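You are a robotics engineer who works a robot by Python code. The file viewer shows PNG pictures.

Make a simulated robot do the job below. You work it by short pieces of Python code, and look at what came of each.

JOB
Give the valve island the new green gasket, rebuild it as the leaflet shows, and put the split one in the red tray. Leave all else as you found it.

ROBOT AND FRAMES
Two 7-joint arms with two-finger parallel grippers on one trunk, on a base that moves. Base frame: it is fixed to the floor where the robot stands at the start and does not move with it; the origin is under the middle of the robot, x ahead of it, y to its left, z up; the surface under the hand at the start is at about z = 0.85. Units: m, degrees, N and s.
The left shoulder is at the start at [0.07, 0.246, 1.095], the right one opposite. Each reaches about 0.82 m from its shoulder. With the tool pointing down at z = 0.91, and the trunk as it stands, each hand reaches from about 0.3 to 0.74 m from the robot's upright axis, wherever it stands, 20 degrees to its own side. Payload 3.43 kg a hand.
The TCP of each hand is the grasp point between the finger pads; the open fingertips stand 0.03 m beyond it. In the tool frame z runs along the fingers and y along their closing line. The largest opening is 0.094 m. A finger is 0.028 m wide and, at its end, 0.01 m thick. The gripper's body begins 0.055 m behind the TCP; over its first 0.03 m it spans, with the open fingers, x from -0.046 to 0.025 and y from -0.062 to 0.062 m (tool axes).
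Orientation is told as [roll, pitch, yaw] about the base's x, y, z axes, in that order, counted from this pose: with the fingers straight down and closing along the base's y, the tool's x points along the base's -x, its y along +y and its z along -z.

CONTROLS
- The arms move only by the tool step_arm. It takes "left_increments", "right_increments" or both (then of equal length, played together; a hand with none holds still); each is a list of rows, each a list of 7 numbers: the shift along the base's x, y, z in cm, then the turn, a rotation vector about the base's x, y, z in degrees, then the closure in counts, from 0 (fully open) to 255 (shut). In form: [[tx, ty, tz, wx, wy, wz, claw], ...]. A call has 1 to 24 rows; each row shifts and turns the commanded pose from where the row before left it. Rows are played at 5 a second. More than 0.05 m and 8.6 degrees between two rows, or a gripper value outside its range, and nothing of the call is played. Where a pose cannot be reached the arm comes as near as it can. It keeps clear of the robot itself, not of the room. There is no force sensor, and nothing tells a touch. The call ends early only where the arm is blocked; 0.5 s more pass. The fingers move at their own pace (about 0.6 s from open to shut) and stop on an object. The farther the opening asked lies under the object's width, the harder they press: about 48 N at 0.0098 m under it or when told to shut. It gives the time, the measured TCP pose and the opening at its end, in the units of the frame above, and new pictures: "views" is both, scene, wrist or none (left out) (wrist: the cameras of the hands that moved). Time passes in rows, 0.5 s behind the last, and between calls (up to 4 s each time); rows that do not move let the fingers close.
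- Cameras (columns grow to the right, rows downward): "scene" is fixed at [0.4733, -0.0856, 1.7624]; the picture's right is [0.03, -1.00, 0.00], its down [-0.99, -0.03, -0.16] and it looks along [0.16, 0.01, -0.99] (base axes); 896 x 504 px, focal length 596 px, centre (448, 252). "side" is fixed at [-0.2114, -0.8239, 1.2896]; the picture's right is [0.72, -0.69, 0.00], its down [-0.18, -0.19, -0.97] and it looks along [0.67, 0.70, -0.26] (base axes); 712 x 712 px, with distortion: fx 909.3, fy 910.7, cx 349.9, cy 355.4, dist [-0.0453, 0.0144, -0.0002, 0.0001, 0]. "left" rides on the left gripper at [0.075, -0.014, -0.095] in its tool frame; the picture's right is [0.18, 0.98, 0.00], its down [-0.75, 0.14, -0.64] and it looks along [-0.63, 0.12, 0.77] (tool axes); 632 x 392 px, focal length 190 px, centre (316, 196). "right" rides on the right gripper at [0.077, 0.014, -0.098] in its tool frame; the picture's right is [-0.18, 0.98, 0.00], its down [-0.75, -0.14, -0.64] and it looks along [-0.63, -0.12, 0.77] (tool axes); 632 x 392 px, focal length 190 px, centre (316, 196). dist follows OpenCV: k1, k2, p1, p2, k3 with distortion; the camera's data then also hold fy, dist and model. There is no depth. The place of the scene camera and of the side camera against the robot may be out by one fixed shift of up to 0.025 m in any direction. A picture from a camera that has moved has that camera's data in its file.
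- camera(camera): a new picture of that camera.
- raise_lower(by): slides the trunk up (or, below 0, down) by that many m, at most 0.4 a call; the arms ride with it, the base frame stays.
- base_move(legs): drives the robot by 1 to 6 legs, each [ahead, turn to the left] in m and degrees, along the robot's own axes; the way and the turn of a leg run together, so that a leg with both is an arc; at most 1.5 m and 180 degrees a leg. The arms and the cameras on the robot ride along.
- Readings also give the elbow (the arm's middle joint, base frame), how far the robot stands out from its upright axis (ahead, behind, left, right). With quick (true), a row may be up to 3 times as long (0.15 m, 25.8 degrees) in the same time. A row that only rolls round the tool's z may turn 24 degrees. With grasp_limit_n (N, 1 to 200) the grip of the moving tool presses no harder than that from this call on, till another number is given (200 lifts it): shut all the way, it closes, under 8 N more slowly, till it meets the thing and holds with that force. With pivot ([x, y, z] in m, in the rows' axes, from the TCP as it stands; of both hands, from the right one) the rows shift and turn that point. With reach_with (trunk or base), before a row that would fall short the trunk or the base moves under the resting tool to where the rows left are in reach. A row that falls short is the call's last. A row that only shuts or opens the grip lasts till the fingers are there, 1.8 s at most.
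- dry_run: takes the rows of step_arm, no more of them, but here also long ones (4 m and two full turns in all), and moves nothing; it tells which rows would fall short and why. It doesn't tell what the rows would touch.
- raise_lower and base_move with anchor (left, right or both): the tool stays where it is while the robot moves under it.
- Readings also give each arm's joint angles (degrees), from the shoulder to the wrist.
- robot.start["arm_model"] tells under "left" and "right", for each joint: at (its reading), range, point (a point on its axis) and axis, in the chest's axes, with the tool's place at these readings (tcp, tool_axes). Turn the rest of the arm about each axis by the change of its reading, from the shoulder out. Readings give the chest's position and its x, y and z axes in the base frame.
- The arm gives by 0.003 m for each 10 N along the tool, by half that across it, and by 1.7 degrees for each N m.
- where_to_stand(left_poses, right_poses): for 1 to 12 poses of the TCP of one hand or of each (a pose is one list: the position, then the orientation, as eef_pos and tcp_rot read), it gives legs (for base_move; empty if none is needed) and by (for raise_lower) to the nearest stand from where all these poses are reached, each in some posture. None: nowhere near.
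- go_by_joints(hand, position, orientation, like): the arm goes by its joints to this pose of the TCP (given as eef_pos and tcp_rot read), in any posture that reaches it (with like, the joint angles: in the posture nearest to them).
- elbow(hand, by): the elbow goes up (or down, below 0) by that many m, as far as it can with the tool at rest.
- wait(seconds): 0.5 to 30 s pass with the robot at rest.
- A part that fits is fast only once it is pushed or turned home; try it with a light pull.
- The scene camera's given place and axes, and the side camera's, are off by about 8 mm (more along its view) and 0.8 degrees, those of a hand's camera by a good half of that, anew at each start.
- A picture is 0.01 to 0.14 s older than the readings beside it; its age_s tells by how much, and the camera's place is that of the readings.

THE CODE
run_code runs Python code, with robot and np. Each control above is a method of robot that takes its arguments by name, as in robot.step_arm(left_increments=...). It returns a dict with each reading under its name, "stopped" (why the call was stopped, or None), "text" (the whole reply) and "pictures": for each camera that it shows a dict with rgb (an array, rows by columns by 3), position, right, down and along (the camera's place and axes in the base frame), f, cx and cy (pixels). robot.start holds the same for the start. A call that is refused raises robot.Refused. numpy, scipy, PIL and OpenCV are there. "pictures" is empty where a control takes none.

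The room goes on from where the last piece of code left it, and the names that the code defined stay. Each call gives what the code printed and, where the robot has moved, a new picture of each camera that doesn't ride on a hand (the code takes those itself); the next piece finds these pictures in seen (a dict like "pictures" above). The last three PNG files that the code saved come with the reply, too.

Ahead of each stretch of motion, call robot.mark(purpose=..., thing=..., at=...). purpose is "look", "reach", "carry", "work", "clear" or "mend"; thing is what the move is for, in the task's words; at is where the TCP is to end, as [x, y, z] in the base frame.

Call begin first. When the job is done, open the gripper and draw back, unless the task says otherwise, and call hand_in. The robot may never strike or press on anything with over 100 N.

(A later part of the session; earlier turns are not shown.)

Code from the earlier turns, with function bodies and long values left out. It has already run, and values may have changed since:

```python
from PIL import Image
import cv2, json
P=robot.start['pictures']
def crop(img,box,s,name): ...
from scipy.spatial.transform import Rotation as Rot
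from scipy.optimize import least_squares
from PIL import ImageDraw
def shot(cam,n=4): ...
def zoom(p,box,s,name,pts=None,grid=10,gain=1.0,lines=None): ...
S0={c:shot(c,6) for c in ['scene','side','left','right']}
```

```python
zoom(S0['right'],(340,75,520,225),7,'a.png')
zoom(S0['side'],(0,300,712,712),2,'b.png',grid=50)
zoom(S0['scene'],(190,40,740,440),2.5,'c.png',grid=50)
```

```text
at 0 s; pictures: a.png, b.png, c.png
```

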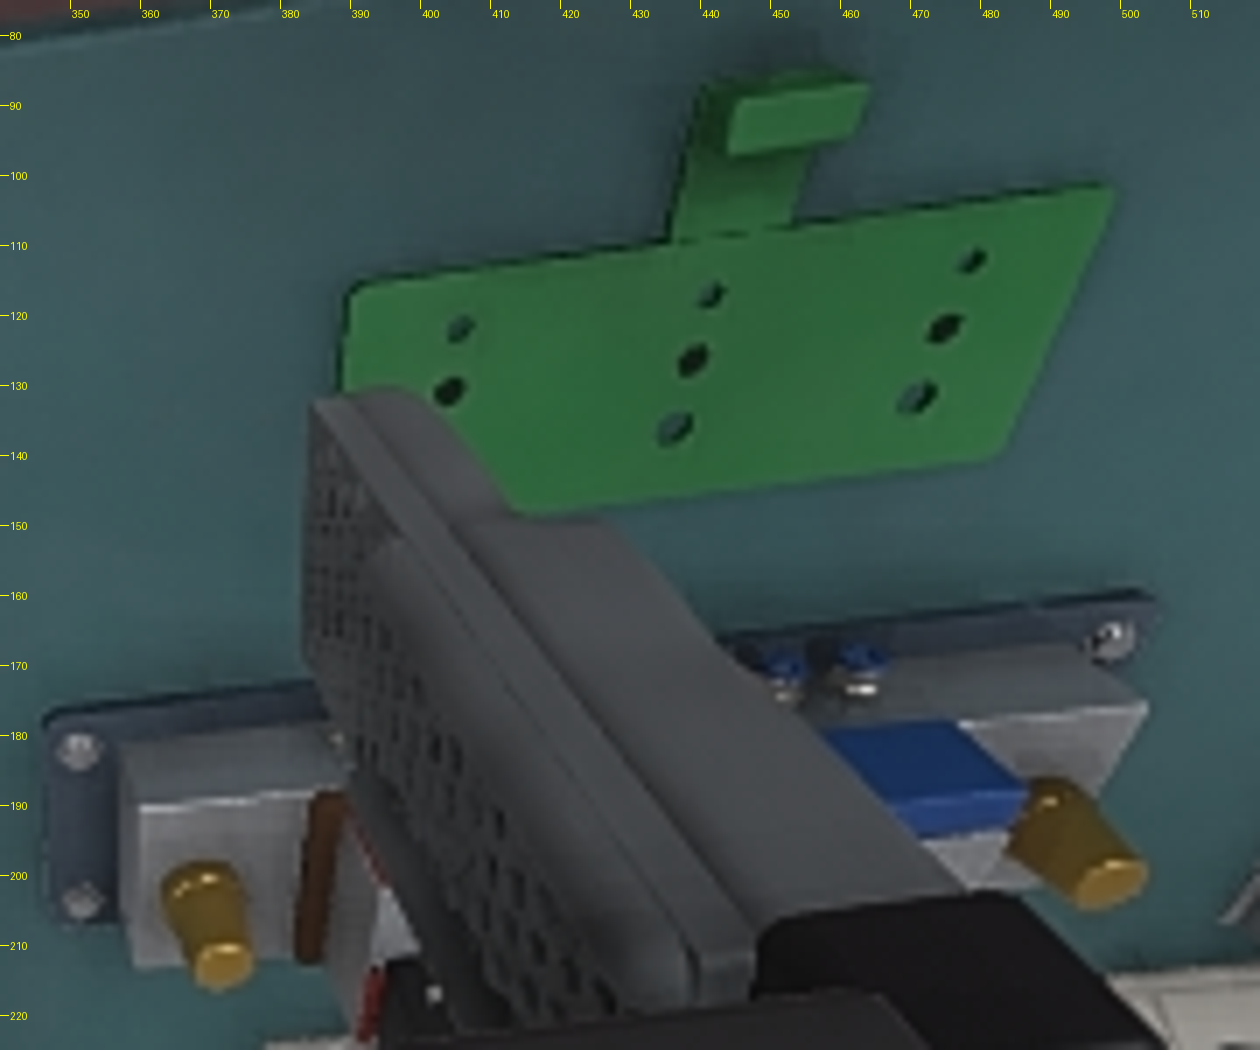

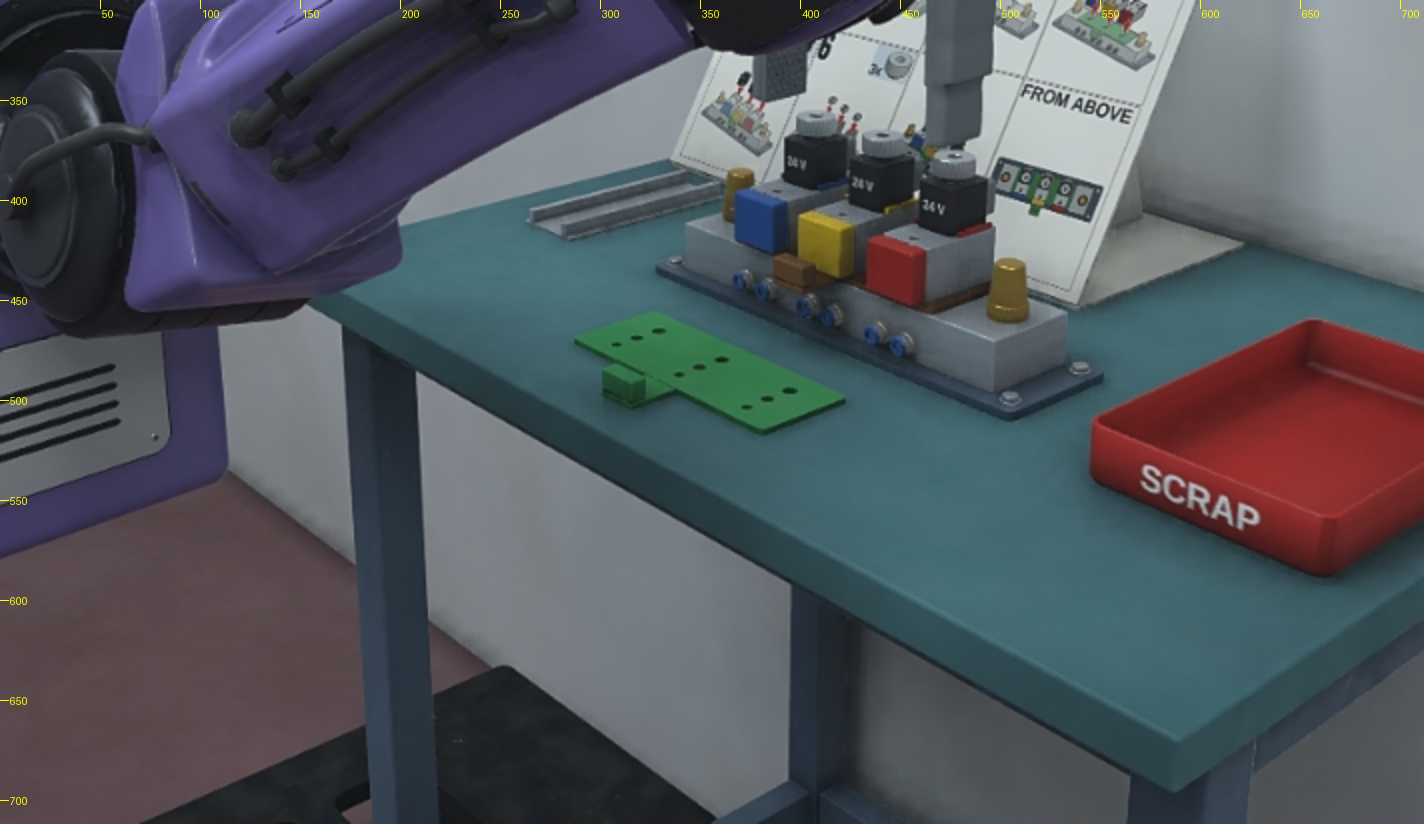

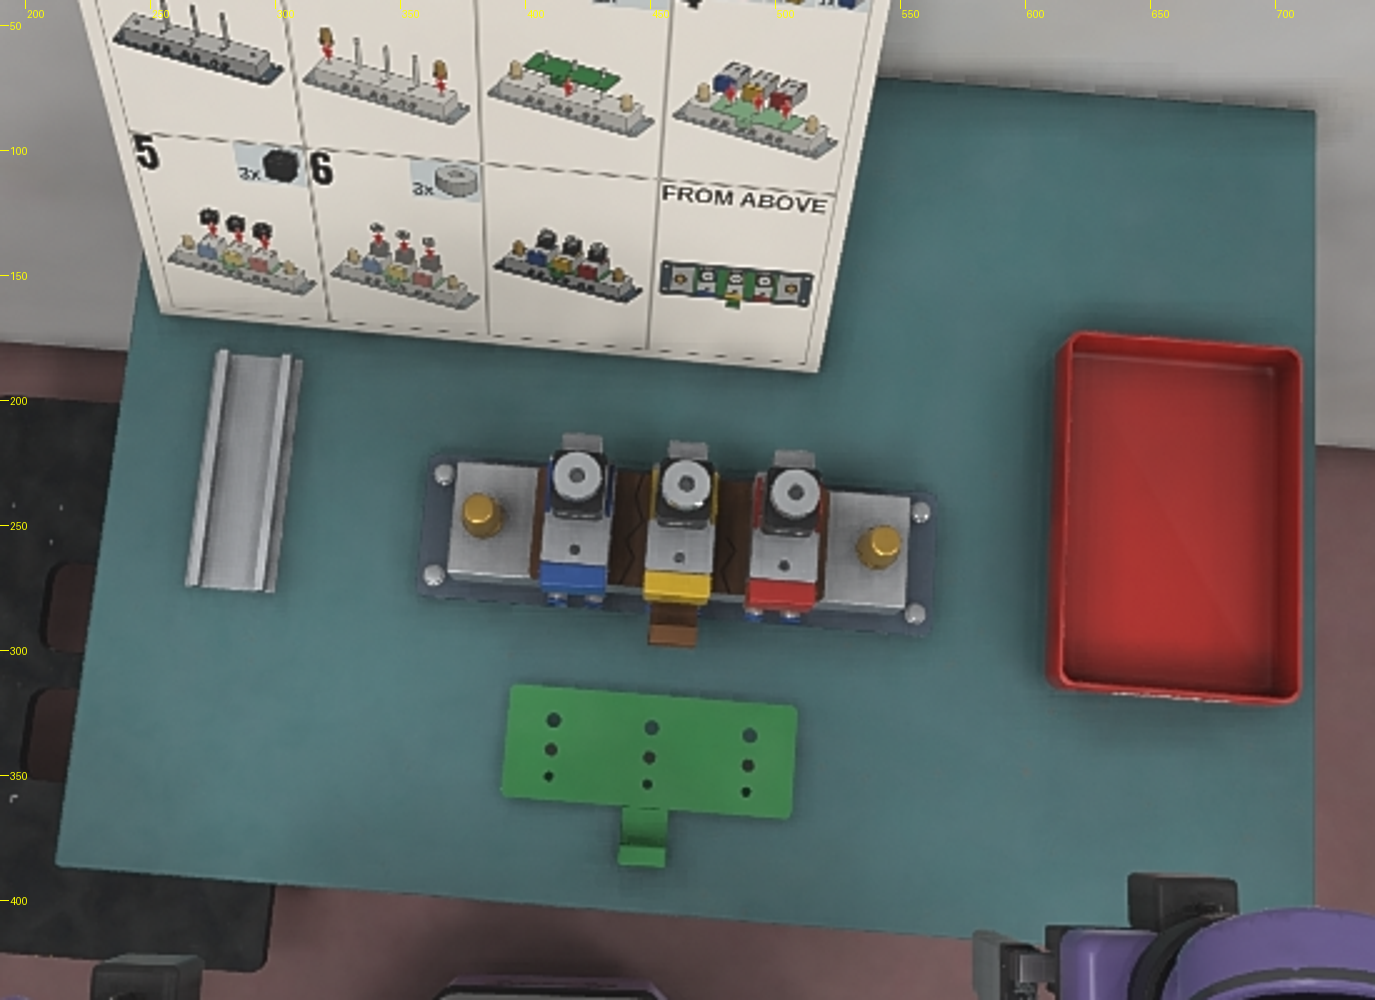

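```python
R0=np.diag([-1.,1,-1])
def toolR(rpy): return Rot.from_euler('xyz',rpy,degrees=True).as_matrix()@R0
def camM(p): 
    M=np.array([p['right'],p['down'],p['along']],float).T
    U,_,Vt=np.linalg.svd(M); return U@Vt
CAL={c:np.zeros(6) for c in ['scene','side','left','right']}   # deltas in camera axes: t(3), rot(3)
def campose(p,cal=None):
    d=(cal or CAL)[p['cam']]
    if '_M' not in p: p['_M']=camM(p)
    M=p['_M']
    return np.array(p['position'])+M@d[:3], M@Rot.from_rotvec(d[3:]).as_matrix()
def proj(p,X,cal=None):
    c,M=campose(p,cal); Y=(np.atleast_2d(X)-c)@M
    x=Y[:,0]/Y[:,2]; y=Y[:,1]/Y[:,2]
    if 'dist' in p:
        k1,k2,p1,p2,k3=p['dist']; r2=x*x+y*y; g=1+k1*r2+k2*r2**2+k3*r2**3
        x,y=x*g+2*p1*x*y+p2*(r2+2*x*x), y*g+p1*(r2+2*y*y)+2*p2*x*y
    return np.c_[p['f']*x+p['cx'],p.get('fy',p['f'])*y+p['cy']]
def ray(p,uv,cal=None):
    c,M=campose(p,cal)
    x=(uv[0]-p['cx'])/p['f']; y=(uv[1]-p['cy'])/p.get('fy',p['f'])
    if 'dist' in p:
        x,y=cv2.undistortPoints(np.array([[[x,y]]],float),np.eye(3),np.array(p['dist'],float))[0,0]
    d=M@np.array([x,y,1.]); return c,d/np.linalg.norm(d)
def onz(p,uv,z):
    c,d=ray(p,uv); return c+d*(z-c[2])/d[2]
def tri(obs):
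    A=np.zeros((3,3));b=np.zeros(3)
    for p,uv in obs:
        c,d=ray(p,uv); Q=np.eye(3)-np.outer(d,d); A+=Q;b+=Q@c
    return np.linalg.solve(A,b)
OBS=[]
def add(p,org,s,D,sig=0.3):
    for k,(u,v) in D.items(): OBS.append((p,k,np.array([org[0]+u/s,org[1]+v/s]),sig))
add(S0['scene'],(350,205),6,dict(bigL=(369,737),bigM=(604,756),bigR=(840,775),midL=(362,809),midM=(598,828),midR=(835,847),smL=(357,873),smM=(593,892),smR=(830,910),
 bLf=(105,149),bLn=(81,390),bRf=(1249,239),bRn=(1236,483),silL=(187,229),silR=(1166,305),nutL=(425,150),nutM=(688,171),nutR=(949,190),dotL=(420,329),dotM=(670,348),dotR=(922,367),cLn=(115,381),cRn=(1211,467),cLf=(139,120),cRf=(1224,205)))
add(S0['side'],(280,345),5,dict(bigL=(247,602),midL=(192,620),smL=(141,636),bigM=(405,674),midM=(349,692),smM=(298,711),bigR=(575,752),midR=(519,772),smR=(467,793),bLn=(289,425),bRn=(1126,764),bRf=(1301,690),silL=(452,203),silR=(1126,431),nutL=(641,65),nutM=(807,113),nutR=(988,164),dotL=(543,253),dotM=(707,311),dotR=(884,371),cLn=(315,333),cRn=(1087,629),cRf=(1269,553)))
add(S0['left'],(130,105),8,dict(smR=(411,257),midR=(424,316),bigR=(439,378),smM=(667,308),midM=(674,367),bigM=(680,426),bRn=(126,569),bLn=(1179,750),bLf=(1159,890),silR=(124,829),silL=(1027,964),nutR=(263,1039),dotR=(333,824),cRn=(97,643),cLn=(1122,809),cLf=(1110,957)))
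add(S0['right'],(340,75),7,dict(smR=(460,329),midR=(450,391),smM=(711,295),midM=(693,360),bigM=(675,428),smL=(973,261),midL=(945,328),bigL=(917,397),bRn=(79,750),bRf=(82,902),bLn=(1113,639),silR=(223,967),silL=(1110,883),cRn=(139,806),cLn=(1147,706),cRf=(135,968)))
PT={}
CAMS=['scene','side','left','right']
def BA(verbose=True,extra=None):
    global CAL
    names=sorted({o[1] for o in OBS if sum(q[1]==o[1] for q in OBS)>1})
    X0=np.array([tri([(o[0],o[2]) for o in OBS if o[1]==n]) for n in names])
    idx={n:i for i,n in enumerate(names)}
    groups={}
    for o in OBS:
        if o[1] in idx: groups.setdefault(id(o[0]),[]).append(o)
    def unpack(x): return {c:x[6*i:6*i+6] for i,c in enumerate(CAMS)},x[24:].reshape(-1,3)
    def res(x):
        cal,X=unpack(x); r=[]
        for g in groups.values():
            r.append(((proj(g[0][0],X[[idx[o[1]] for o in g]],cal)-np.array([o[2] for o in g]))/np.array([o[3] for o in g])[:,None]).ravel())
        for c in CAMS:
            st,sr=(0.015,0.6) if c in('scene','side') else (0.003,0.35)
            r.append(cal[c][:3]/st); r.append(cal[c][3:]/np.radians(sr))
        # level constraints
        for grp in (['bigL','bigM','bigR','midL','midM','midR','smL','smM','smR'],['cLn','cRn','cLf','cRf'],['nutL','nutM','nutR'],['dotL','dotM','dotR'],['silL','silR']):
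            z=X[[idx[n] for n in grp if n in idx],2]; r.append((z-z.mean())/0.0002)
        if extra: r.append(extra(cal,{n:X[i] for n,i in idx.items()}))
        return np.concatenate(r)
    s=least_squares(res,np.r_[np.concatenate([CAL[c] for c in CAMS]),X0.ravel()],x_scale=0.001,loss='soft_l1',f_scale=2)
    CAL,X=unpack(s.x); PT.update({n:X[i] for n,i in idx.items()})
    cov=np.linalg.inv(s.jac.T@s.jac); sd=np.sqrt(np.diag(cov))
    if verbose:
        for i,c in enumerate(CAMS): print(c,CAL[c][:3]*1000,np.degrees(CAL[c][3:]),'sd',(sd[6*i:6*i+3]*1000).round(1))
        for n in names: print(n,PT[n],(sd[24+3*idx[n]:27+3*idx[n]]*1000).round(1))
    for g in groups.values():
        e=proj(g[0][0],X[[idx[o[1]] for o in g]])-np.array([o[2] for o in g])
        print(g[0][0]['cam'],'rms',np.sqrt((e**2).mean()).round(2),[(o[1],ee.round(1)) for o,ee in zip(g,e) if np.abs(ee).max()>0.8])
BA()
for h in ['left','right']:
    S0[h]['tcp']=np.array(robot.start[h+'_eef_pos']); S0[h]['R']=toolR(robot.start[h+'_tcp_rot'])
    pts=[S0[h]['tcp']+S0[h]['R']@np.array([x,y,0.03]) for x in(-.014,.014) for y in(-.057,-.047,.047,.057)]
    zoom(S0[h],(200,110,440,260),5,h+'.png',pts=proj(S0[h],pts),gain=1.5)
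```

```text
scene [ 0.0631 11.4395 -3.3248] [0.4203 0.2058 0.1809] sd [4.1 6.5 6.1]
side [-3.0485 -7.1525  1.0373] [-0.8102 -0.2777  0.4486] sd [5.5 5.6 8.4]
left [ 0.1459 -0.9657 -9.4779] [-0.0716 -0.1651  0.2951] sd [2.8 2.5 5.7]
right [ 1.2588  0.9584 13.4598] [-0.1662 -0.117  -0.0746] sd [2.7 2.5 6. ]
bLf [0.6491 0.0416 0.8544] [6.6 3.1 7.1]
bLn [0.5857 0.0447 0.8542] [6.1 3.  7. ]
bRf [ 0.6341 -0.2552  0.8541] [6.4 3.  7. ]
bRn [ 0.5705 -0.2516  0.8544] [5.9 2.9 6.9]
bigL [ 0.4997 -0.0322  0.8505] [5.4 2.6 6.9]
bigM [ 0.4968 -0.0919  0.8505] [5.3 2.4 6.9]
bigR [ 0.4937 -0.1516  0.8505] [5.3 2.4 6.9]
cLf [0.6505 0.0297 0.8846] [6.6 3.  6.7]
cLn [0.5844 0.0322 0.8846] [6.  2.9 6.7]
cRf [ 0.6366 -0.2428  0.8847] [6.4 2.9 6.7]
cRn [ 0.5705 -0.2395  0.8846] [5.9 2.8 6.7]
dotL [ 0.5934 -0.0448  0.9233] [6.  2.6 6.4]
dotM [ 0.5905 -0.1044  0.9232] [6.  2.5 6.4]
dotR [ 0.5876 -0.1641  0.9232] [6.  2.5 6.4]
midL [ 0.4819 -0.0312  0.8506] [5.2 2.6 6.9]
midM [ 0.4791 -0.0908  0.8506] [5.2 2.4 6.9]
midR [ 0.4759 -0.1507  0.8506] [5.2 2.4 6.9]
nutL [ 0.6277 -0.0468  0.9676] [6.3 2.7 6.1]
nutM [ 0.6245 -0.1065  0.9676] [6.2 2.6 6.1]
nutR [ 0.6219 -0.1661  0.9676] [6.2 2.6 6.1]
silL [0.6167 0.0123 0.9189] [6.2 2.9 6.4]
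silR [ 0.6049 -0.223   0.919 ] [6.1 2.8 6.4]
smL [ 0.4659 -0.0303  0.8506] [5.1 2.5 6.9]
smM [ 0.463  -0.0901  0.8506] [5.1 2.4 6.9]
smR [ 0.46   -0.1498  0.8505] [5.1 2.4 6.9]
scene rms 0.1 []
side rms 0.12 []
left rms 0.14 []
right rms 0.14 []
at 0 s; pictures: left.png, right.png
```

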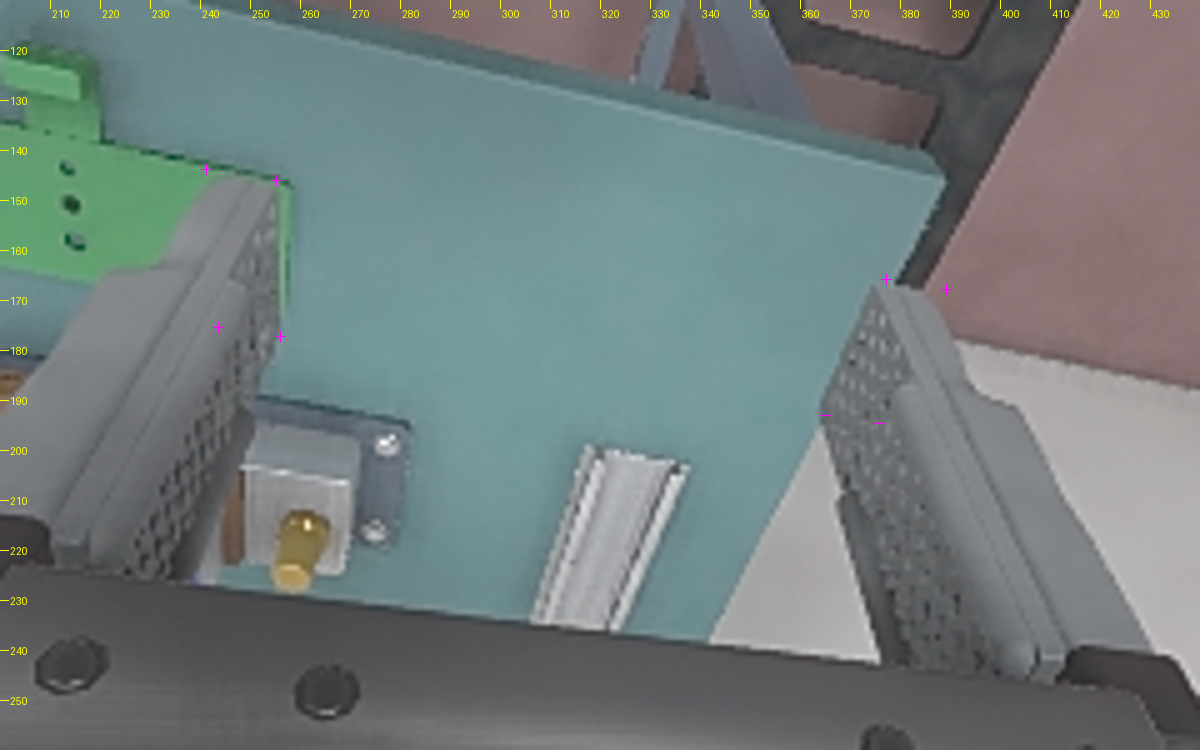

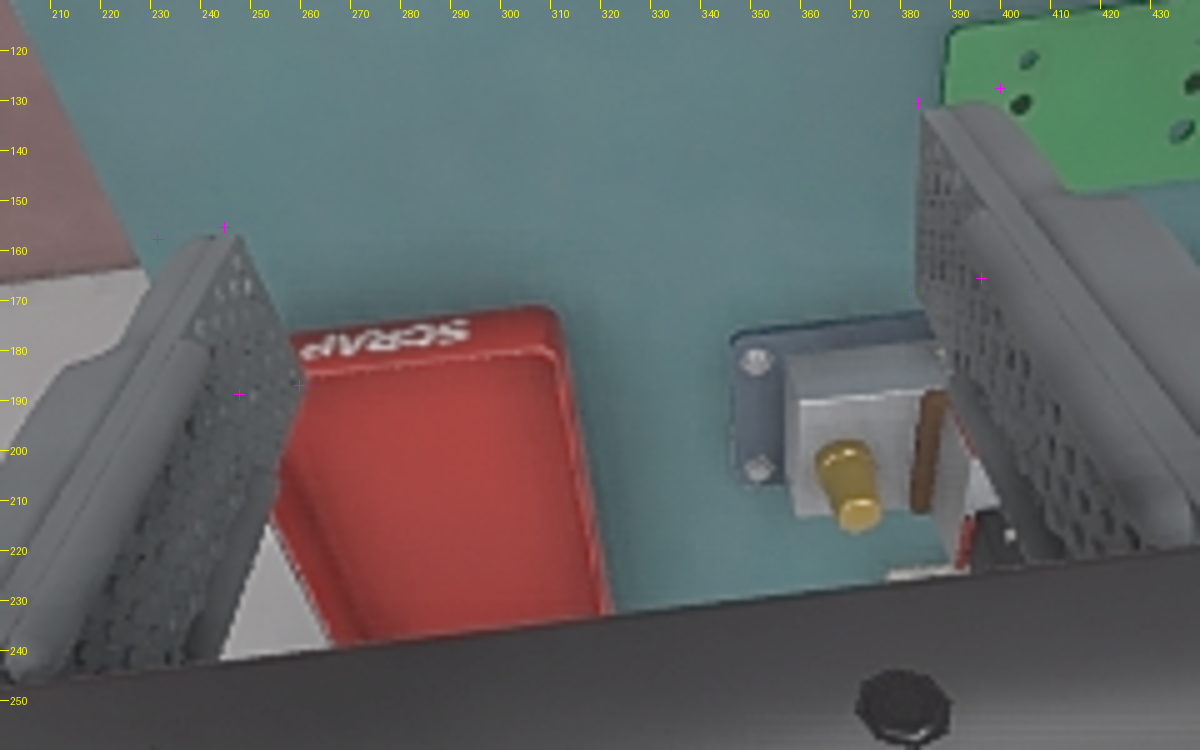

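```python
def fingerlines(p,tcp,R,gap,z0=0.03,z1=0.0,t=0.01,w=0.014):
    L=[]
    for s in(-1,1):
        y0=s*gap/2;y1=s*(gap/2+t)
        ring=lambda z:[(-w,y0,z),(w,y0,z),(w,y1,z),(-w,y1,z),(-w,y0,z)]
        L.append(proj(p,tcp+np.array(ring(z0))@R.T))
        for a,b in zip(ring(z0)[:4],ring(z1)[:4]): L.append(proj(p,tcp+np.array([a,b])@R.T))
    return L
Ls=fingerlines(S0['side'],S0['right']['tcp'],S0['right']['R'],0.094)+fingerlines(S0['side'],S0['left']['tcp'],S0['left']['R'],0.094)
def hcat(ims,name):
    W=sum(i.width for i in ims);H=max(i.height for i in ims); o=Image.new('RGB',(W,H));x=0
    for i in ims: o.paste(i,(x,0));x+=i.width
    o.save(name); return o
hcat([zoom(S0['side'],(365,270,510,385),6,None,lines=Ls,gain=1.4),zoom(S0['side'],(105,190,205,300),6,None,lines=Ls,gain=1.4)],'a.png')
hcat([zoom(S0['left'],(230,135,270,195),10,None,gain=1.6),zoom(S0['left'],(355,150,395,210),10,None,gain=1.6),zoom(S0['right'],(230,145,270,205),10,None,gain=1.8),zoom(S0['right'],(372,120,412,180),10,None,gain=1.8)],'b.png')
Ls=fingerlines(S0['scene'],S0['right']['tcp'],S0['right']['R'],0.094)+fingerlines(S0['scene'],S0['left']['tcp'],S0['left']['R'],0.094)
hcat([zoom(S0['scene'],(260,420,345,504),8,None,lines=Ls,gain=1.4),zoom(S0['scene'],(565,390,650,474),8,None,lines=Ls,gain=1.4)],'c.png')
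```

```text
at 0 s; pictures: a.png, b.png, c.png
```

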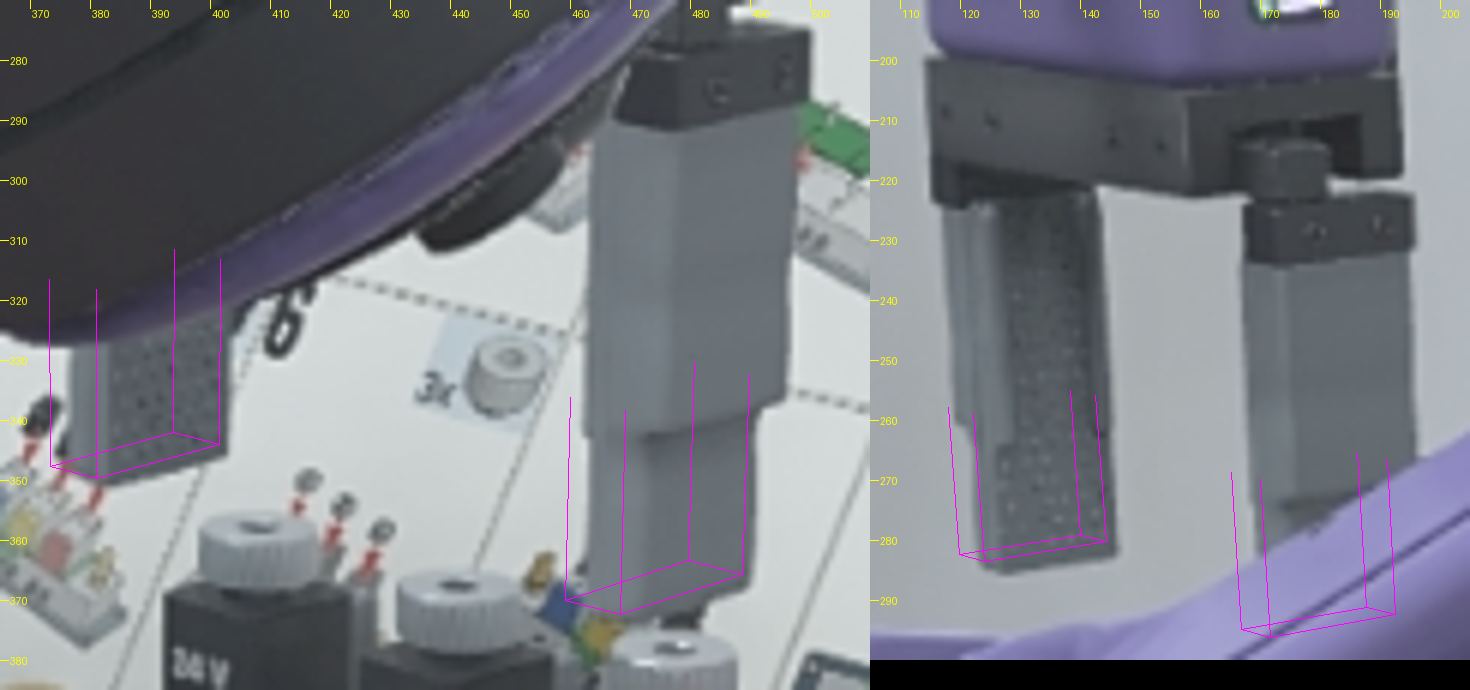

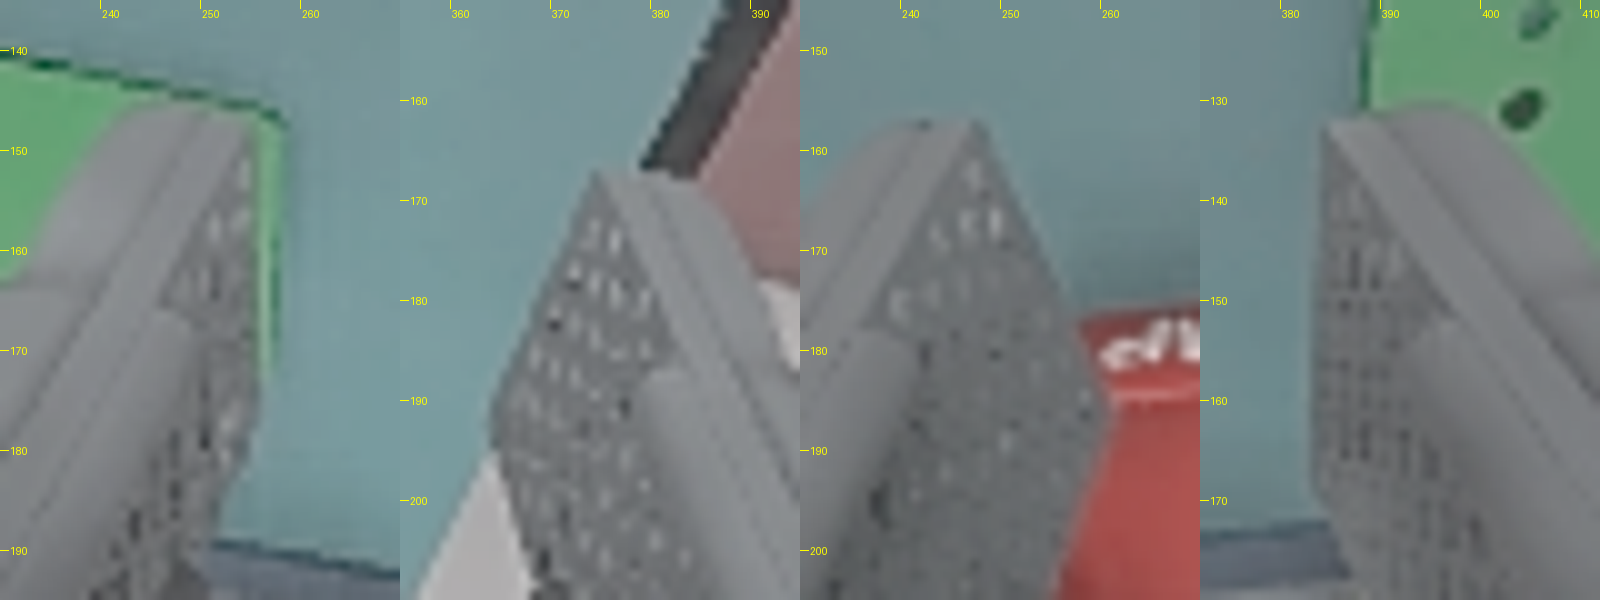

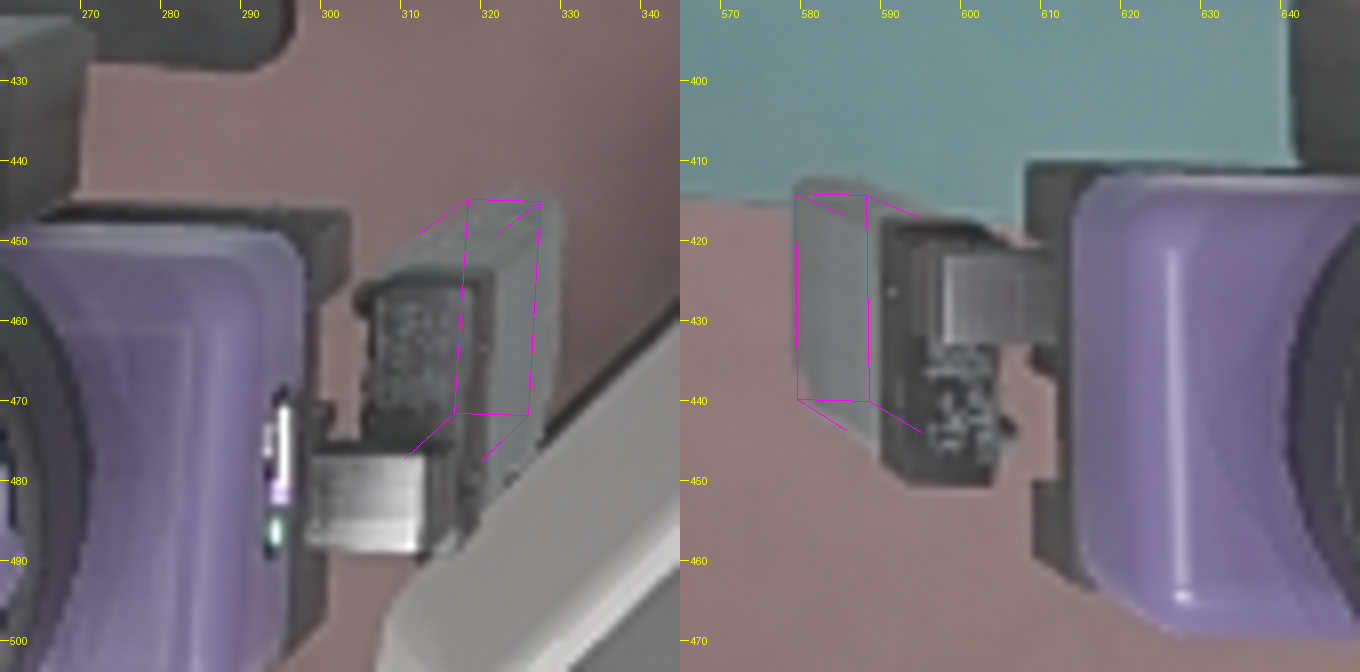

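```python
FO=[]  # (picture, tcp,R, sx, y, uv, sig)
def fadd(p,h,sx,y,uv,sig=0.5): FO.append((p,S0[h]['tcp'],S0[h]['R'],sx,y,np.array(uv),sig))
fadd(S0['left'],'left',1,-.047,(255.4,146.8));fadd(S0['left'],'left',-1,-.047,(256.2,175.5),1);fadd(S0['left'],'left',1,.047,(374.7,166.8));fadd(S0['left'],'left',-1,.047,(364.0,192.5),1)
fadd(S0['right'],'right',1,-.047,(247.8,156.8));fadd(S0['right'],'right',-1,-.047,(261.8,186),1);fadd(S0['right'],'right',1,.047,(384.3,132.0));fadd(S0['right'],'right',-1,.047,(383.0,168),1)
fadd(S0['side'],'right',1,.047,(382.7,351.3),.7);fadd(S0['side'],'right',-1,.047,(403,345.8),.7);fadd(S0['side'],'left',1,.047,(125.7,285.5),.7);fadd(S0['side'],'left',-1,.047,(146.2,282.3),.7)
FW=np.array([0.013,0.03])
LEVEL=[['bigL','bigM','bigR','midL','midM','midR','smL','smM','smR'],['cLn','cRn','cLf','cRf'],['nutL','nutM','nutR'],['dotL','dotM','dotR'],['silL','silR']]
def BA(verbose=True,show=None):
    global CAL,FW
    names=sorted({o[1] for o in OBS if sum(q[1]==o[1] for q in OBS)>1})
    X0=np.array([tri([(o[0],o[2]) for o in OBS if o[1]==n]) for n in names])
    idx={n:i for i,n in enumerate(names)}
    groups={}
    for o in OBS:
        if o[1] in idx: groups.setdefault(id(o[0]),[]).append(o)
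    G=list(groups.values()); nG=len(G); n0=26+6*nG
    GI=[[idx[o[1]] for o in g] for g in G]; GU=[np.array([o[2] for o in g]) for g in G]; GS=[np.array([o[3] for o in g])[:,None] for g in G]
    def unpack(x): return {c:x[6*i:6*i+6] for i,c in enumerate(CAMS)},x[24:26],x[26:n0].reshape(-1,6),x[n0:].reshape(-1,3)
    def gres(j,cal,dv,X):
        p=G[j][0][0]; return proj(p,X[GI[j]],{p['cam']:cal[p['cam']]+dv[j]})-GU[j]
    def fres(cal,fw): return [proj(p,t+R@np.array([sx*fw[0],y,fw[1]]),cal)[0]-uv for p,t,R,sx,y,uv,sg in FO]
    def res(x):
        cal,fw,dv,X=unpack(x); r=[]
        for j in range(nG):
            r.append((gres(j,cal,dv,X)/GS[j]).ravel())
            k=1 if G[j][0][0]['cam'] in('left','right') else 0.01
            r.append(dv[j,:3]/(0.0003*k)); r.append(dv[j,3:]/np.radians(0.07*k))
        for c in CAMS:
            st,sr=((0.015,0.015,0.02),0.6) if c in('scene','side') else ((0.003,0.003,0.008),0.35)
            r.append(cal[c][:3]/st); r.append(cal[c][3:]/np.radians(sr))
        for grp in LEVEL:
            z=X[[idx[n] for n in grp if n in idx],2]; r.append((z-z.mean())/0.0002)
        r+= [e/f[6] for e,f in zip(fres(cal,fw),FO)]
        r.append((fw-[0.0135,0.03])/[0.001,0.0005])
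        return np.concatenate(r)
    s=least_squares(res,np.r_[np.concatenate([CAL[c] for c in CAMS]),FW,np.zeros(6*nG),X0.ravel()],x_scale=0.001,loss='soft_l1',f_scale=2.5)
    CAL,FW,dv,X=unpack(s.x); PT.update({n:X[i] for n,i in idx.items()})
    cov=np.linalg.inv(s.jac.T@s.jac); sd=np.sqrt(np.diag(cov))
    if verbose:
        for i,c in enumerate(CAMS): print(c,CAL[c][:3]*1000,np.degrees(CAL[c][3:]),'sd',(sd[6*i:6*i+3]*1000).round(1))
        for n in (show or names): print(n,PT[n],(sd[n0+3*idx[n]:n0+3+3*idx[n]]*1000).round(1))
        print(FW,np.array(fres(CAL,FW)).round(1).tolist())
    for j,g in enumerate(G):
        e=gres(j,CAL,dv,X)
        print(g[0][0]['cam'],'rms',np.sqrt((e**2).mean()).round(2),(dv[j,:3]*1000).round(2),np.degrees(dv[j,3:]).round(2),[(o[1],ee.round(1)) for o,ee in zip(g,e) if np.abs(ee).max()>0.8])
BA()
```

```text
scene [-0.1828 12.3697 -6.8758] [0.4146 0.206  0.1965] sd [3.4 4.4 2. ]
side [-4.7215 -8.2595 -2.1035] [-0.7726 -0.2564  0.4505] sd [2.5 2.6 2.7]
left [  1.0288  -0.4    -12.4891] [-0.0383 -0.1587  0.2787] sd [0.5 0.7 0.8]
right [-0.205   1.1564 11.4081] [-0.1251  0.0228 -0.023 ] sd [0.4 0.7 0.7]
bLf [0.6478 0.042  0.8562] [1.7 1.  2.1]
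bLn [0.5843 0.0452 0.8562] [1.5 0.9 1.5]
bRf [ 0.6328 -0.2552  0.8559] [1.4 0.8 1.5]
bRn [ 0.569  -0.2517  0.8563] [1.3 0.7 1.4]
bigL [ 0.4982 -0.0318  0.8524] [1.2 0.7 1.2]
bigM [ 0.4953 -0.0917  0.8524] [1.1 0.6 1.2]
bigR [ 0.4921 -0.1515  0.8523] [1.1 0.6 1.2]
cLf [0.6493 0.0301 0.8865] [1.6 0.9 1.4]
cLn [0.5831 0.0327 0.8866] [1.4 0.8 1.4]
cRf [ 0.6353 -0.2429  0.8866] [1.4 0.8 1.4]
cRn [ 0.569  -0.2395  0.8865] [1.2 0.7 1.3]
dotL [ 0.5921 -0.0445  0.9253] [1.3 0.8 1.3]
dotM [ 0.5891 -0.1042  0.9252] [1.3 0.7 1.3]
dotR [ 0.5862 -0.1641  0.9252] [1.2 0.7 1.3]
midL [ 0.4804 -0.0309  0.8524] [1.1 0.7 1.2]
midM [ 0.4775 -0.0906  0.8525] [1.1 0.6 1.2]
midR [ 0.4743 -0.1506  0.8524] [1.  0.6 1.2]
nutL [ 0.6264 -0.0466  0.9696] [1.4 0.8 1.3]
nutM [ 0.6232 -0.1064  0.9697] [1.4 0.8 1.3]
nutR [ 0.6206 -0.166   0.9697] [1.3 0.7 1.3]
silL [0.6155 0.0126 0.9209] [1.4 0.8 1.3]
silR [ 0.6034 -0.223   0.9209] [1.3 0.7 1.3]
smL [ 0.4644 -0.0299  0.8525] [1.1 0.7 1.2]
smM [ 0.4614 -0.0899  0.8524] [1.  0.6 1.2]
smR [ 0.4584 -0.1497  0.8524] [1.  0.6 1.2]
[0.0136 0.03  ] [[0.1, 0.2], [0.0, 1.2], [0.0, -0.4], [-0.6, -0.2], [-0.0, -0.3], [0.0, 0.6], [-0.1, 0.2], [-0.3, -0.4], [0.0, 0.1], [-0.4, 0.1], [0.5, -0.3], [-0.5, -0.3]]
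scene rms 0.1 [-0.  0. -0.] [0. 0. 0.] []
side rms 0.12 [0. 0. 0.] [-0.  0. -0.] []
left rms 0.14 [-0.   -0.03 -0.06] [ 0.   -0.01  0.03] []
right rms 0.14 [ 0.08  0.01 -0.02] [-0.    0.02 -0.  ] []
at 0 s; pictures: none, as the robot has not moved
```

```python
YAW=np.degrees(np.arctan2(-(PT['cLn']+PT['cLf']-PT['cRn']-PT['cRf'])[0],(PT['cLn']+PT['cLf']-PT['cRn']-PT['cRf'])[1])); print(YAW)
def Rz(d): return Rot.from_euler('z',d,degrees=True).as_matrix()
ORG=(PT['nutL']+PT['nutM']+PT['nutR'])/3; ORG[2]=0
def W(x,y,z): return ORG+Rz(YAW)@np.array([x,y,z])
def Lc(X): return Rz(YAW).T@(np.array(X)-ORG)
for n in PT: print(n,Lc(PT[n]))
def sc(u,v): return (S0['scene'],(350+u/6,205+v/6))
def sd_(u,v): return (S0['side'],(280+u/5,345+v/5))
print('red front top L',Lc(tri([sc(833,440),sd_(768,371)])),'R',Lc(tri([sc(993,450),sd_(887,408)])))
print('brown tab top near L',Lc(tri([sc(596,548),sd_(533,417)])),'near R',Lc(tri([sc(711,556),sd_(607,445)])),'far R',Lc(tri([sc(713,515),sd_(639,436)])))
print('green tab top near L',Lc(tri([sc(524,1080),sd_(106,696)])),'near R',Lc(tri([sc(635,1088),sd_(180,727)])),'far R',Lc(tri([sc(637,1046),sd_(213,715)])))
for uv in [(266,652),(955,704),(940,977),(243,920)]: print('gasket corner',Lc(onz(*sc(*uv),0.8524)))
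def boxl(p,c,yaw,x0,x1,y0,y1,z0,z1):
    R=Rz(yaw); c=np.array([c[0],c[1],0])
    ring=lambda z:np.array([(x0,y0,z),(x1,y0,z),(x1,y1,z),(x0,y1,z),(x0,y0,z)])@R.T+c
    return [proj(p,ring(z0)),proj(p,ring(z1))]+[proj(p,np.array([a,b])) for a,b in zip(ring(z0)[:4],ring(z1)[:4])]
def circ(p,c,r,z):
    a=np.linspace(0,2*np.pi,33); return [proj(p,np.c_[c[0]+r*np.cos(a),c[1]+r*np.sin(a),z+0*a])]
def model(p):
    L=[]
    for y in(0.06,-0.06):
        c=W(0,y,0)
        L+=boxl(p,c,YAW,-.055,.018,-.019,.019,.8895,.9252)+boxl(p,c,YAW,-.015,.015,-.015,.015,.9252,.9575)+circ(p,c,.0133,.9697)+circ(p,c,.0133,.9575)
    return L
zoom(S0['side'],(350,345,520,470),8,'a.png',lines=model(S0['side']),gain=1.5)
zoom(S0['scene'],(390,205,540,305),8,'b.png',lines=model(S0['scene']),gain=1.5)
zoom(S0['side'],(420,360,520,440),12,'c.png',gain=1.8)
```

```text
-2.947602811138397
bLf [0.0168 0.1494 0.8562]
bLn [-0.0468  0.1493  0.8562]
bRf [ 0.017  -0.1482  0.8559]
bRn [-0.0468 -0.148   0.8563]
bigL [-0.1288  0.0679  0.8524]
bigM [-0.1287  0.0081  0.8524]
bigR [-0.1288 -0.0519  0.8523]
cLf [0.0188 0.1375 0.8865]
cLn [-0.0474  0.1367  0.8866]
cRf [ 0.0189 -0.1357  0.8866]
cRn [-0.0474 -0.1358  0.8865]
dotL [-0.0344  0.0601  0.9253]
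dotM [-0.0344  0.0003  0.9252]
dotR [-0.0342 -0.0596  0.9252]
midL [-0.1467  0.068   0.8524]
midM [-0.1465  0.0082  0.8525]
midR [-0.1466 -0.0519  0.8524]
nutL [-0.0001  0.0599  0.9696]
nutM [-0.0002 -0.0001  0.9697]
nutR [ 0.0003 -0.0598  0.9697]
silL [-0.014   0.1184  0.9209]
silR [-0.0139 -0.1175  0.9209]
smL [-0.1627  0.0681  0.8525]
smM [-0.1626  0.0081  0.8524]
smR [-0.1625 -0.0518  0.8524]
red front top L [-0.0533 -0.0396  0.9245] R [-0.0527 -0.0776  0.9253]
brown tab top near L [-0.0811  0.0141  0.9048] near R [-0.0813 -0.0133  0.9053] far R [-0.0711 -0.0133  0.9049]
green tab top near L [-0.2096  0.0215  0.8659] near R [-0.2093 -0.0058  0.8672] far R [-0.1992 -0.0055  0.867 ]
gasket corner [-0.1093  0.096   0.8524]
gasket corner [-0.1085 -0.0798  0.8524]
gasket corner [-0.1768 -0.0803  0.8524]
gasket corner [-0.1767  0.0954  0.8524]
at 0 s; pictures: a.png, b.png, c.png
```

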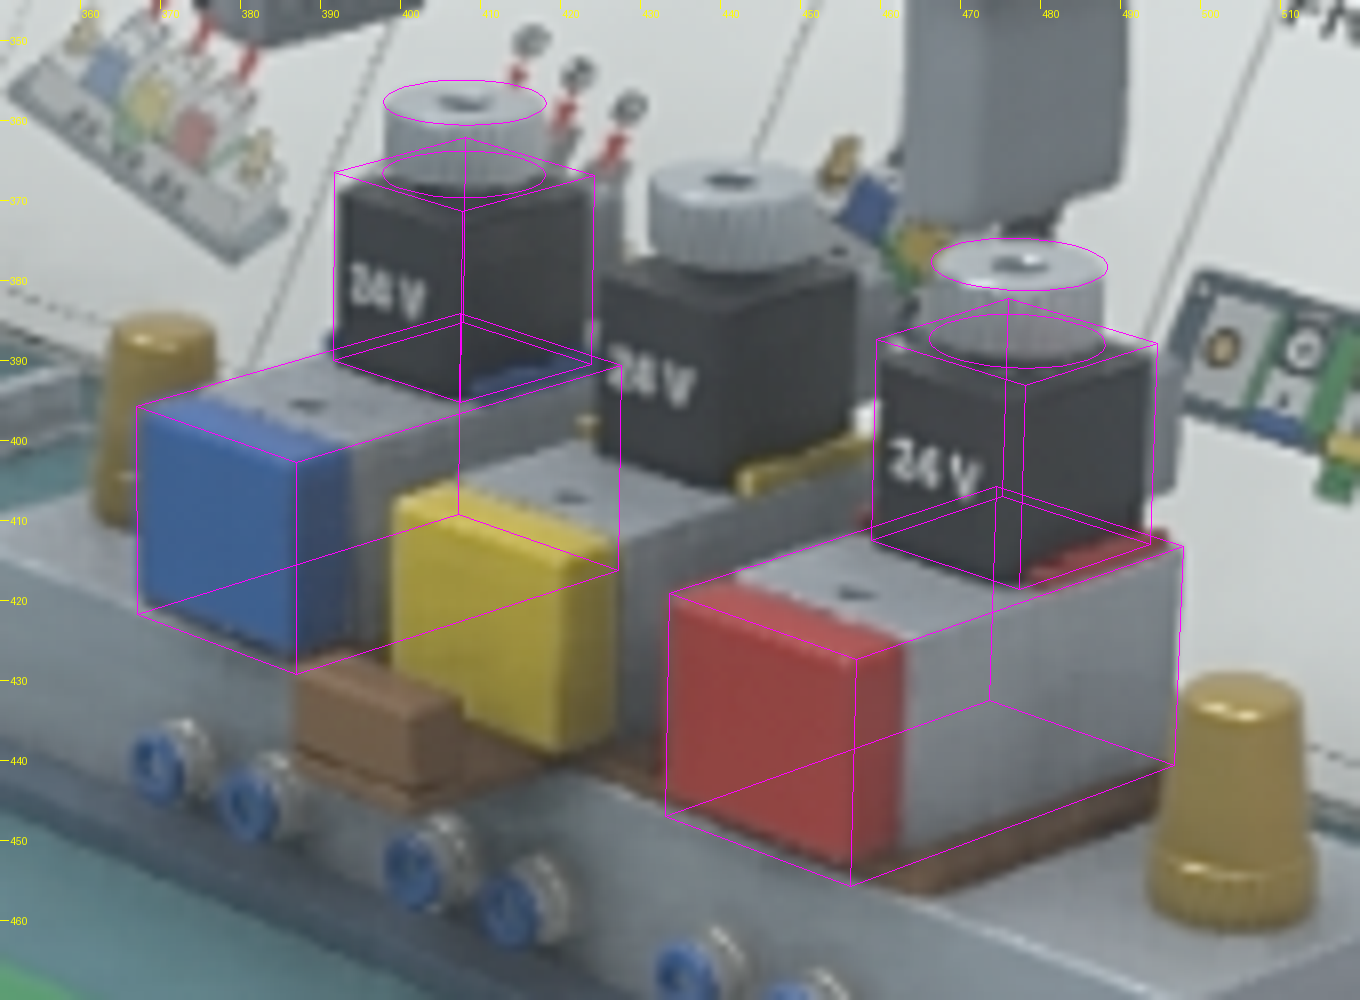

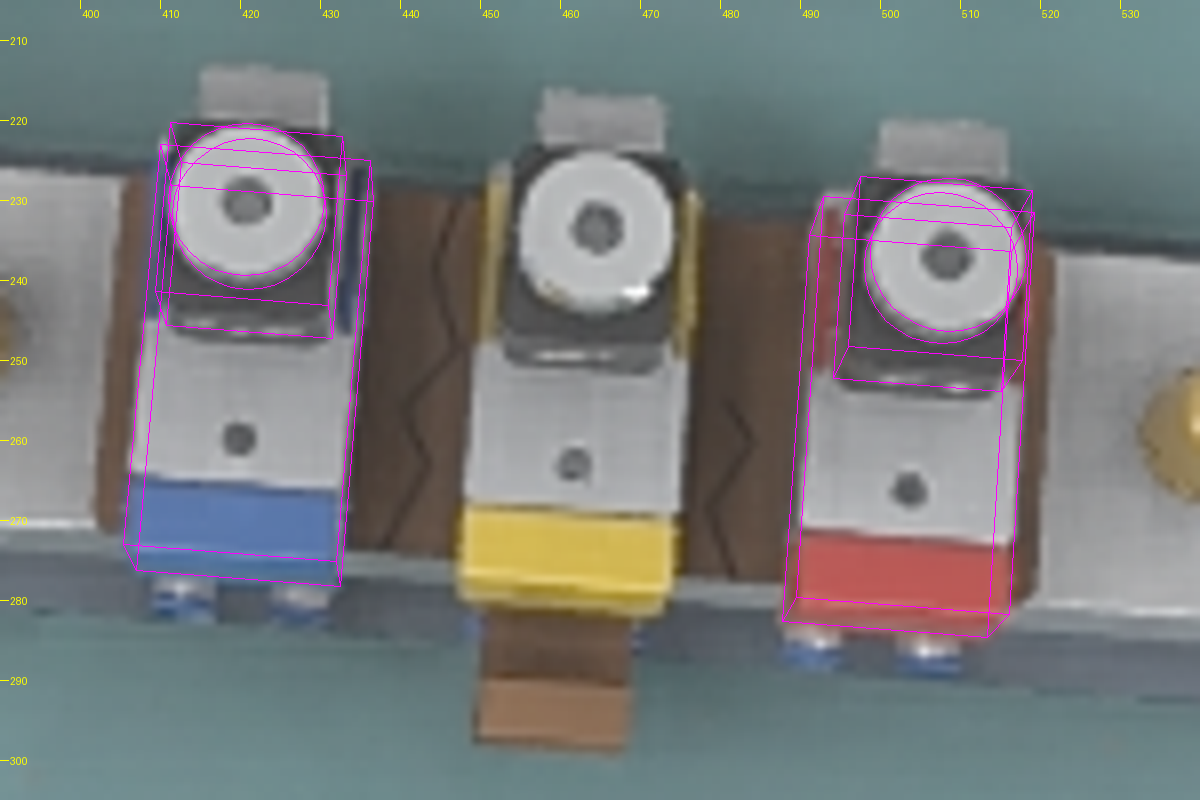

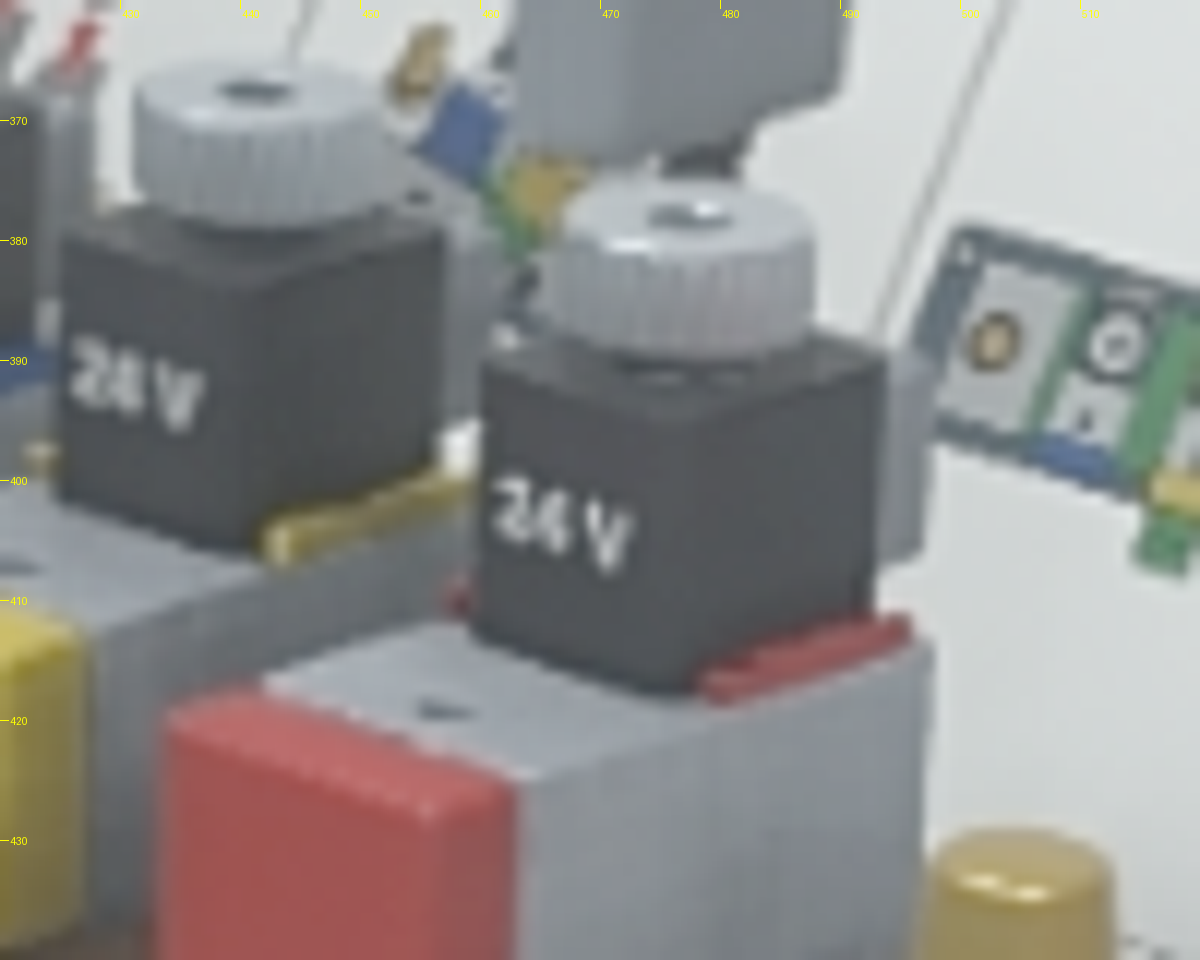

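```python
for n,uv in dict(tabNL=(212.5,385.5),tabN=(580,415),tabFR=(716,84),tabR=(715.5,400),trayNL=(609,315),trayNR=(709,321),trayFL=(616,172),trayFR=(711,180),leafL=(254,165),leafR=(517,189)).items():
    print(n,onz(S0['scene'],uv,0.88 if 'tray' in n else 0.85),Lc(onz(S0['scene'],uv,0.88 if 'tray' in n else 0.85)))
print('tray rim',tri([(S0['scene'],(610.5,313.5)),(S0['side'],(547,511))]))
CMD=dict(p=np.array(robot.start['right_eef_pos'],float),R=toolR(robot.start['right_tcp_rot']),g=0.)
RD=dict(robot.start)
def cnt(gap): return float(np.clip(255*(1-gap/0.094),0,255))
def plan(wps,rpy=None,gap=None,v=0.16,a=0.35,rad=0.03,gspan=(0.1,0.8),rspan=(0,0.9),vend=None):
    pts=[CMD['p'].copy()]+[np.array(w,float) for w in wps]
    dense=[pts[0]]
    for i in range(1,len(pts)-1):
        r=rad[i-1] if hasattr(rad,'__len__') else rad
        u=pts[i-1]-pts[i]; w=pts[i+1]-pts[i]; lu=np.linalg.norm(u); lw=np.linalg.norm(w)
        A=pts[i]+u/lu*min(r,lu*(1 if i==1 else .5)); B=pts[i]+w/lw*min(r,lw*(1 if i==len(pts)-2 else .5))
        for t in np.linspace(0,1,15): dense.append((1-t)**2*A+2*t*(1-t)*pts[i]+t*t*B)
    dense.append(pts[-1]); dense=np.array(dense)
    s=np.r_[0,np.cumsum(np.linalg.norm(np.diff(dense,axis=0),axis=1))]; Ls=s[-1]
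    vv=min(v,np.sqrt(a*Ls)) if Ls>0 else v
    T=Ls/vv+vv/a if Ls>0 else .2
    n=max(1,int(np.ceil(T/0.2))); t=np.arange(1,n+1)/n*T; ta=vv/a
    ss=np.where(t<ta,.5*a*t*t,np.where(t>T-ta,Ls-.5*a*(T-t)**2,.5*a*ta*ta+vv*(t-ta))) if Ls>0 else t*0
    Pp=np.array([np.interp(ss,s,dense[:,k]) for k in range(3)]).T
    fr=ss/Ls if Ls>0 else t/T
    R1=CMD['R'] if rpy is None else toolR(rpy); rv=Rot.from_matrix(R1@CMD['R'].T).as_rotvec(degrees=True)
    fR=np.r_[0,np.clip((fr-rspan[0])/(rspan[1]-rspan[0]),0,1)]
    g1=CMD['g'] if gap is None else cnt(gap); fg=np.clip((fr-gspan[0])/(gspan[1]-gspan[0]),0,1)
    dP=np.diff(np.vstack([CMD['p'],Pp]),axis=0)*100
    return [[*map(float,dP[i]),*map(float,rv*(fR[i+1]-fR[i])),float(round(CMD['g']+(g1-CMD['g'])*fg[i]))] for i in range(n)]
LOG=[]
def play(rows,**kw):
    global RD
    for i in range(0,len(rows),24):
        rr=rows[i:i+24]
        r=robot.step_arm(right_increments=rr,**kw); RD=r
        for q in rr:
            CMD['p']=CMD['p']+np.array(q[:3])/100; CMD['R']=Rot.from_rotvec(q[3:6],degrees=True).as_matrix()@CMD['R']; CMD['g']=q[6]
        p=np.array(r['right_eef_pos'])
        LOG.append((r['t'],CMD['p'].copy(),p,r['right_tcp_rot'],r['right_finger_gap']))
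        print('t',r['t'],'n',len(rr),'pos',p,'err mm',((p-CMD['p'])*1000).round(1),'rot',r['right_tcp_rot'],'gap',r['right_finger_gap'],'stop',r['stopped'])
        if r['stopped']: print(r['text']); raise RuntimeError('stopped')
    return r
def go(wps,kw={},**k): return play(plan(wps,**k),**kw)
def grip(gap,**kw): return play([[0,0,0,0,0,0,float(round(cnt(gap)))]],**kw)
def hshot(n=3):
    p=shot('right',n); p['tcp']=np.array(RD['right_eef_pos']); p['R']=toolR(RD['right_tcp_rot']); p['gap']=RD['right_finger_gap']; return p
RPY=[0,0,YAW]
for tgt in [W(0,-.06,1.02),W(0,.06,.93),W(-.18,-.15,.885),W(-.18,-.34,.885),W(0,.06,1.06)]:
    d=(tgt-CMD['p'])*100
    print(tgt,robot.dry_run(right_increments=[[*map(float,d),0,0,-3.,0]])['text'])
```

```text
tabNL [0.4042 0.2634 0.85  ] [-0.2379  0.358   0.85  ]
tabN [ 0.3766 -0.2878  0.85  ] [-0.2371 -0.1939  0.85  ]
tabFR [ 0.9098 -0.5161  0.85  ] [ 0.3071 -0.3945  0.85  ]
tabR [ 0.404  -0.4911  0.85  ] [-0.1993 -0.3955  0.85  ]
trayNL [ 0.5244 -0.3256  0.88  ] [-0.0876 -0.2241  0.88  ]
trayNR [ 0.5197 -0.4737  0.88  ] [-0.0847 -0.3722  0.88  ]
trayFL [ 0.7452 -0.3403  0.88  ] [ 0.1337 -0.2274  0.88  ]
trayFR [ 0.7366 -0.4867  0.88  ] [ 0.1326 -0.3741  0.88  ]
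leafL [0.7497 0.2298 0.85  ] [0.1089 0.3422 0.85  ]
leafR [ 0.7222 -0.1909  0.85  ] [ 0.103  -0.0794  0.85  ]
tray rim [ 0.5289 -0.3308  0.8797]
[ 0.6203 -0.1662  1.02  ] every row is in reach
[ 0.6265 -0.0464  0.93  ] every row is in reach
[ 0.4359 -0.2469  0.885 ] every row is in reach
[ 0.4261 -0.4366  0.885 ] every row is in reach
[ 0.6265 -0.0464  1.06  ] every row is in reach
at 0 s; pictures: scene, side
```

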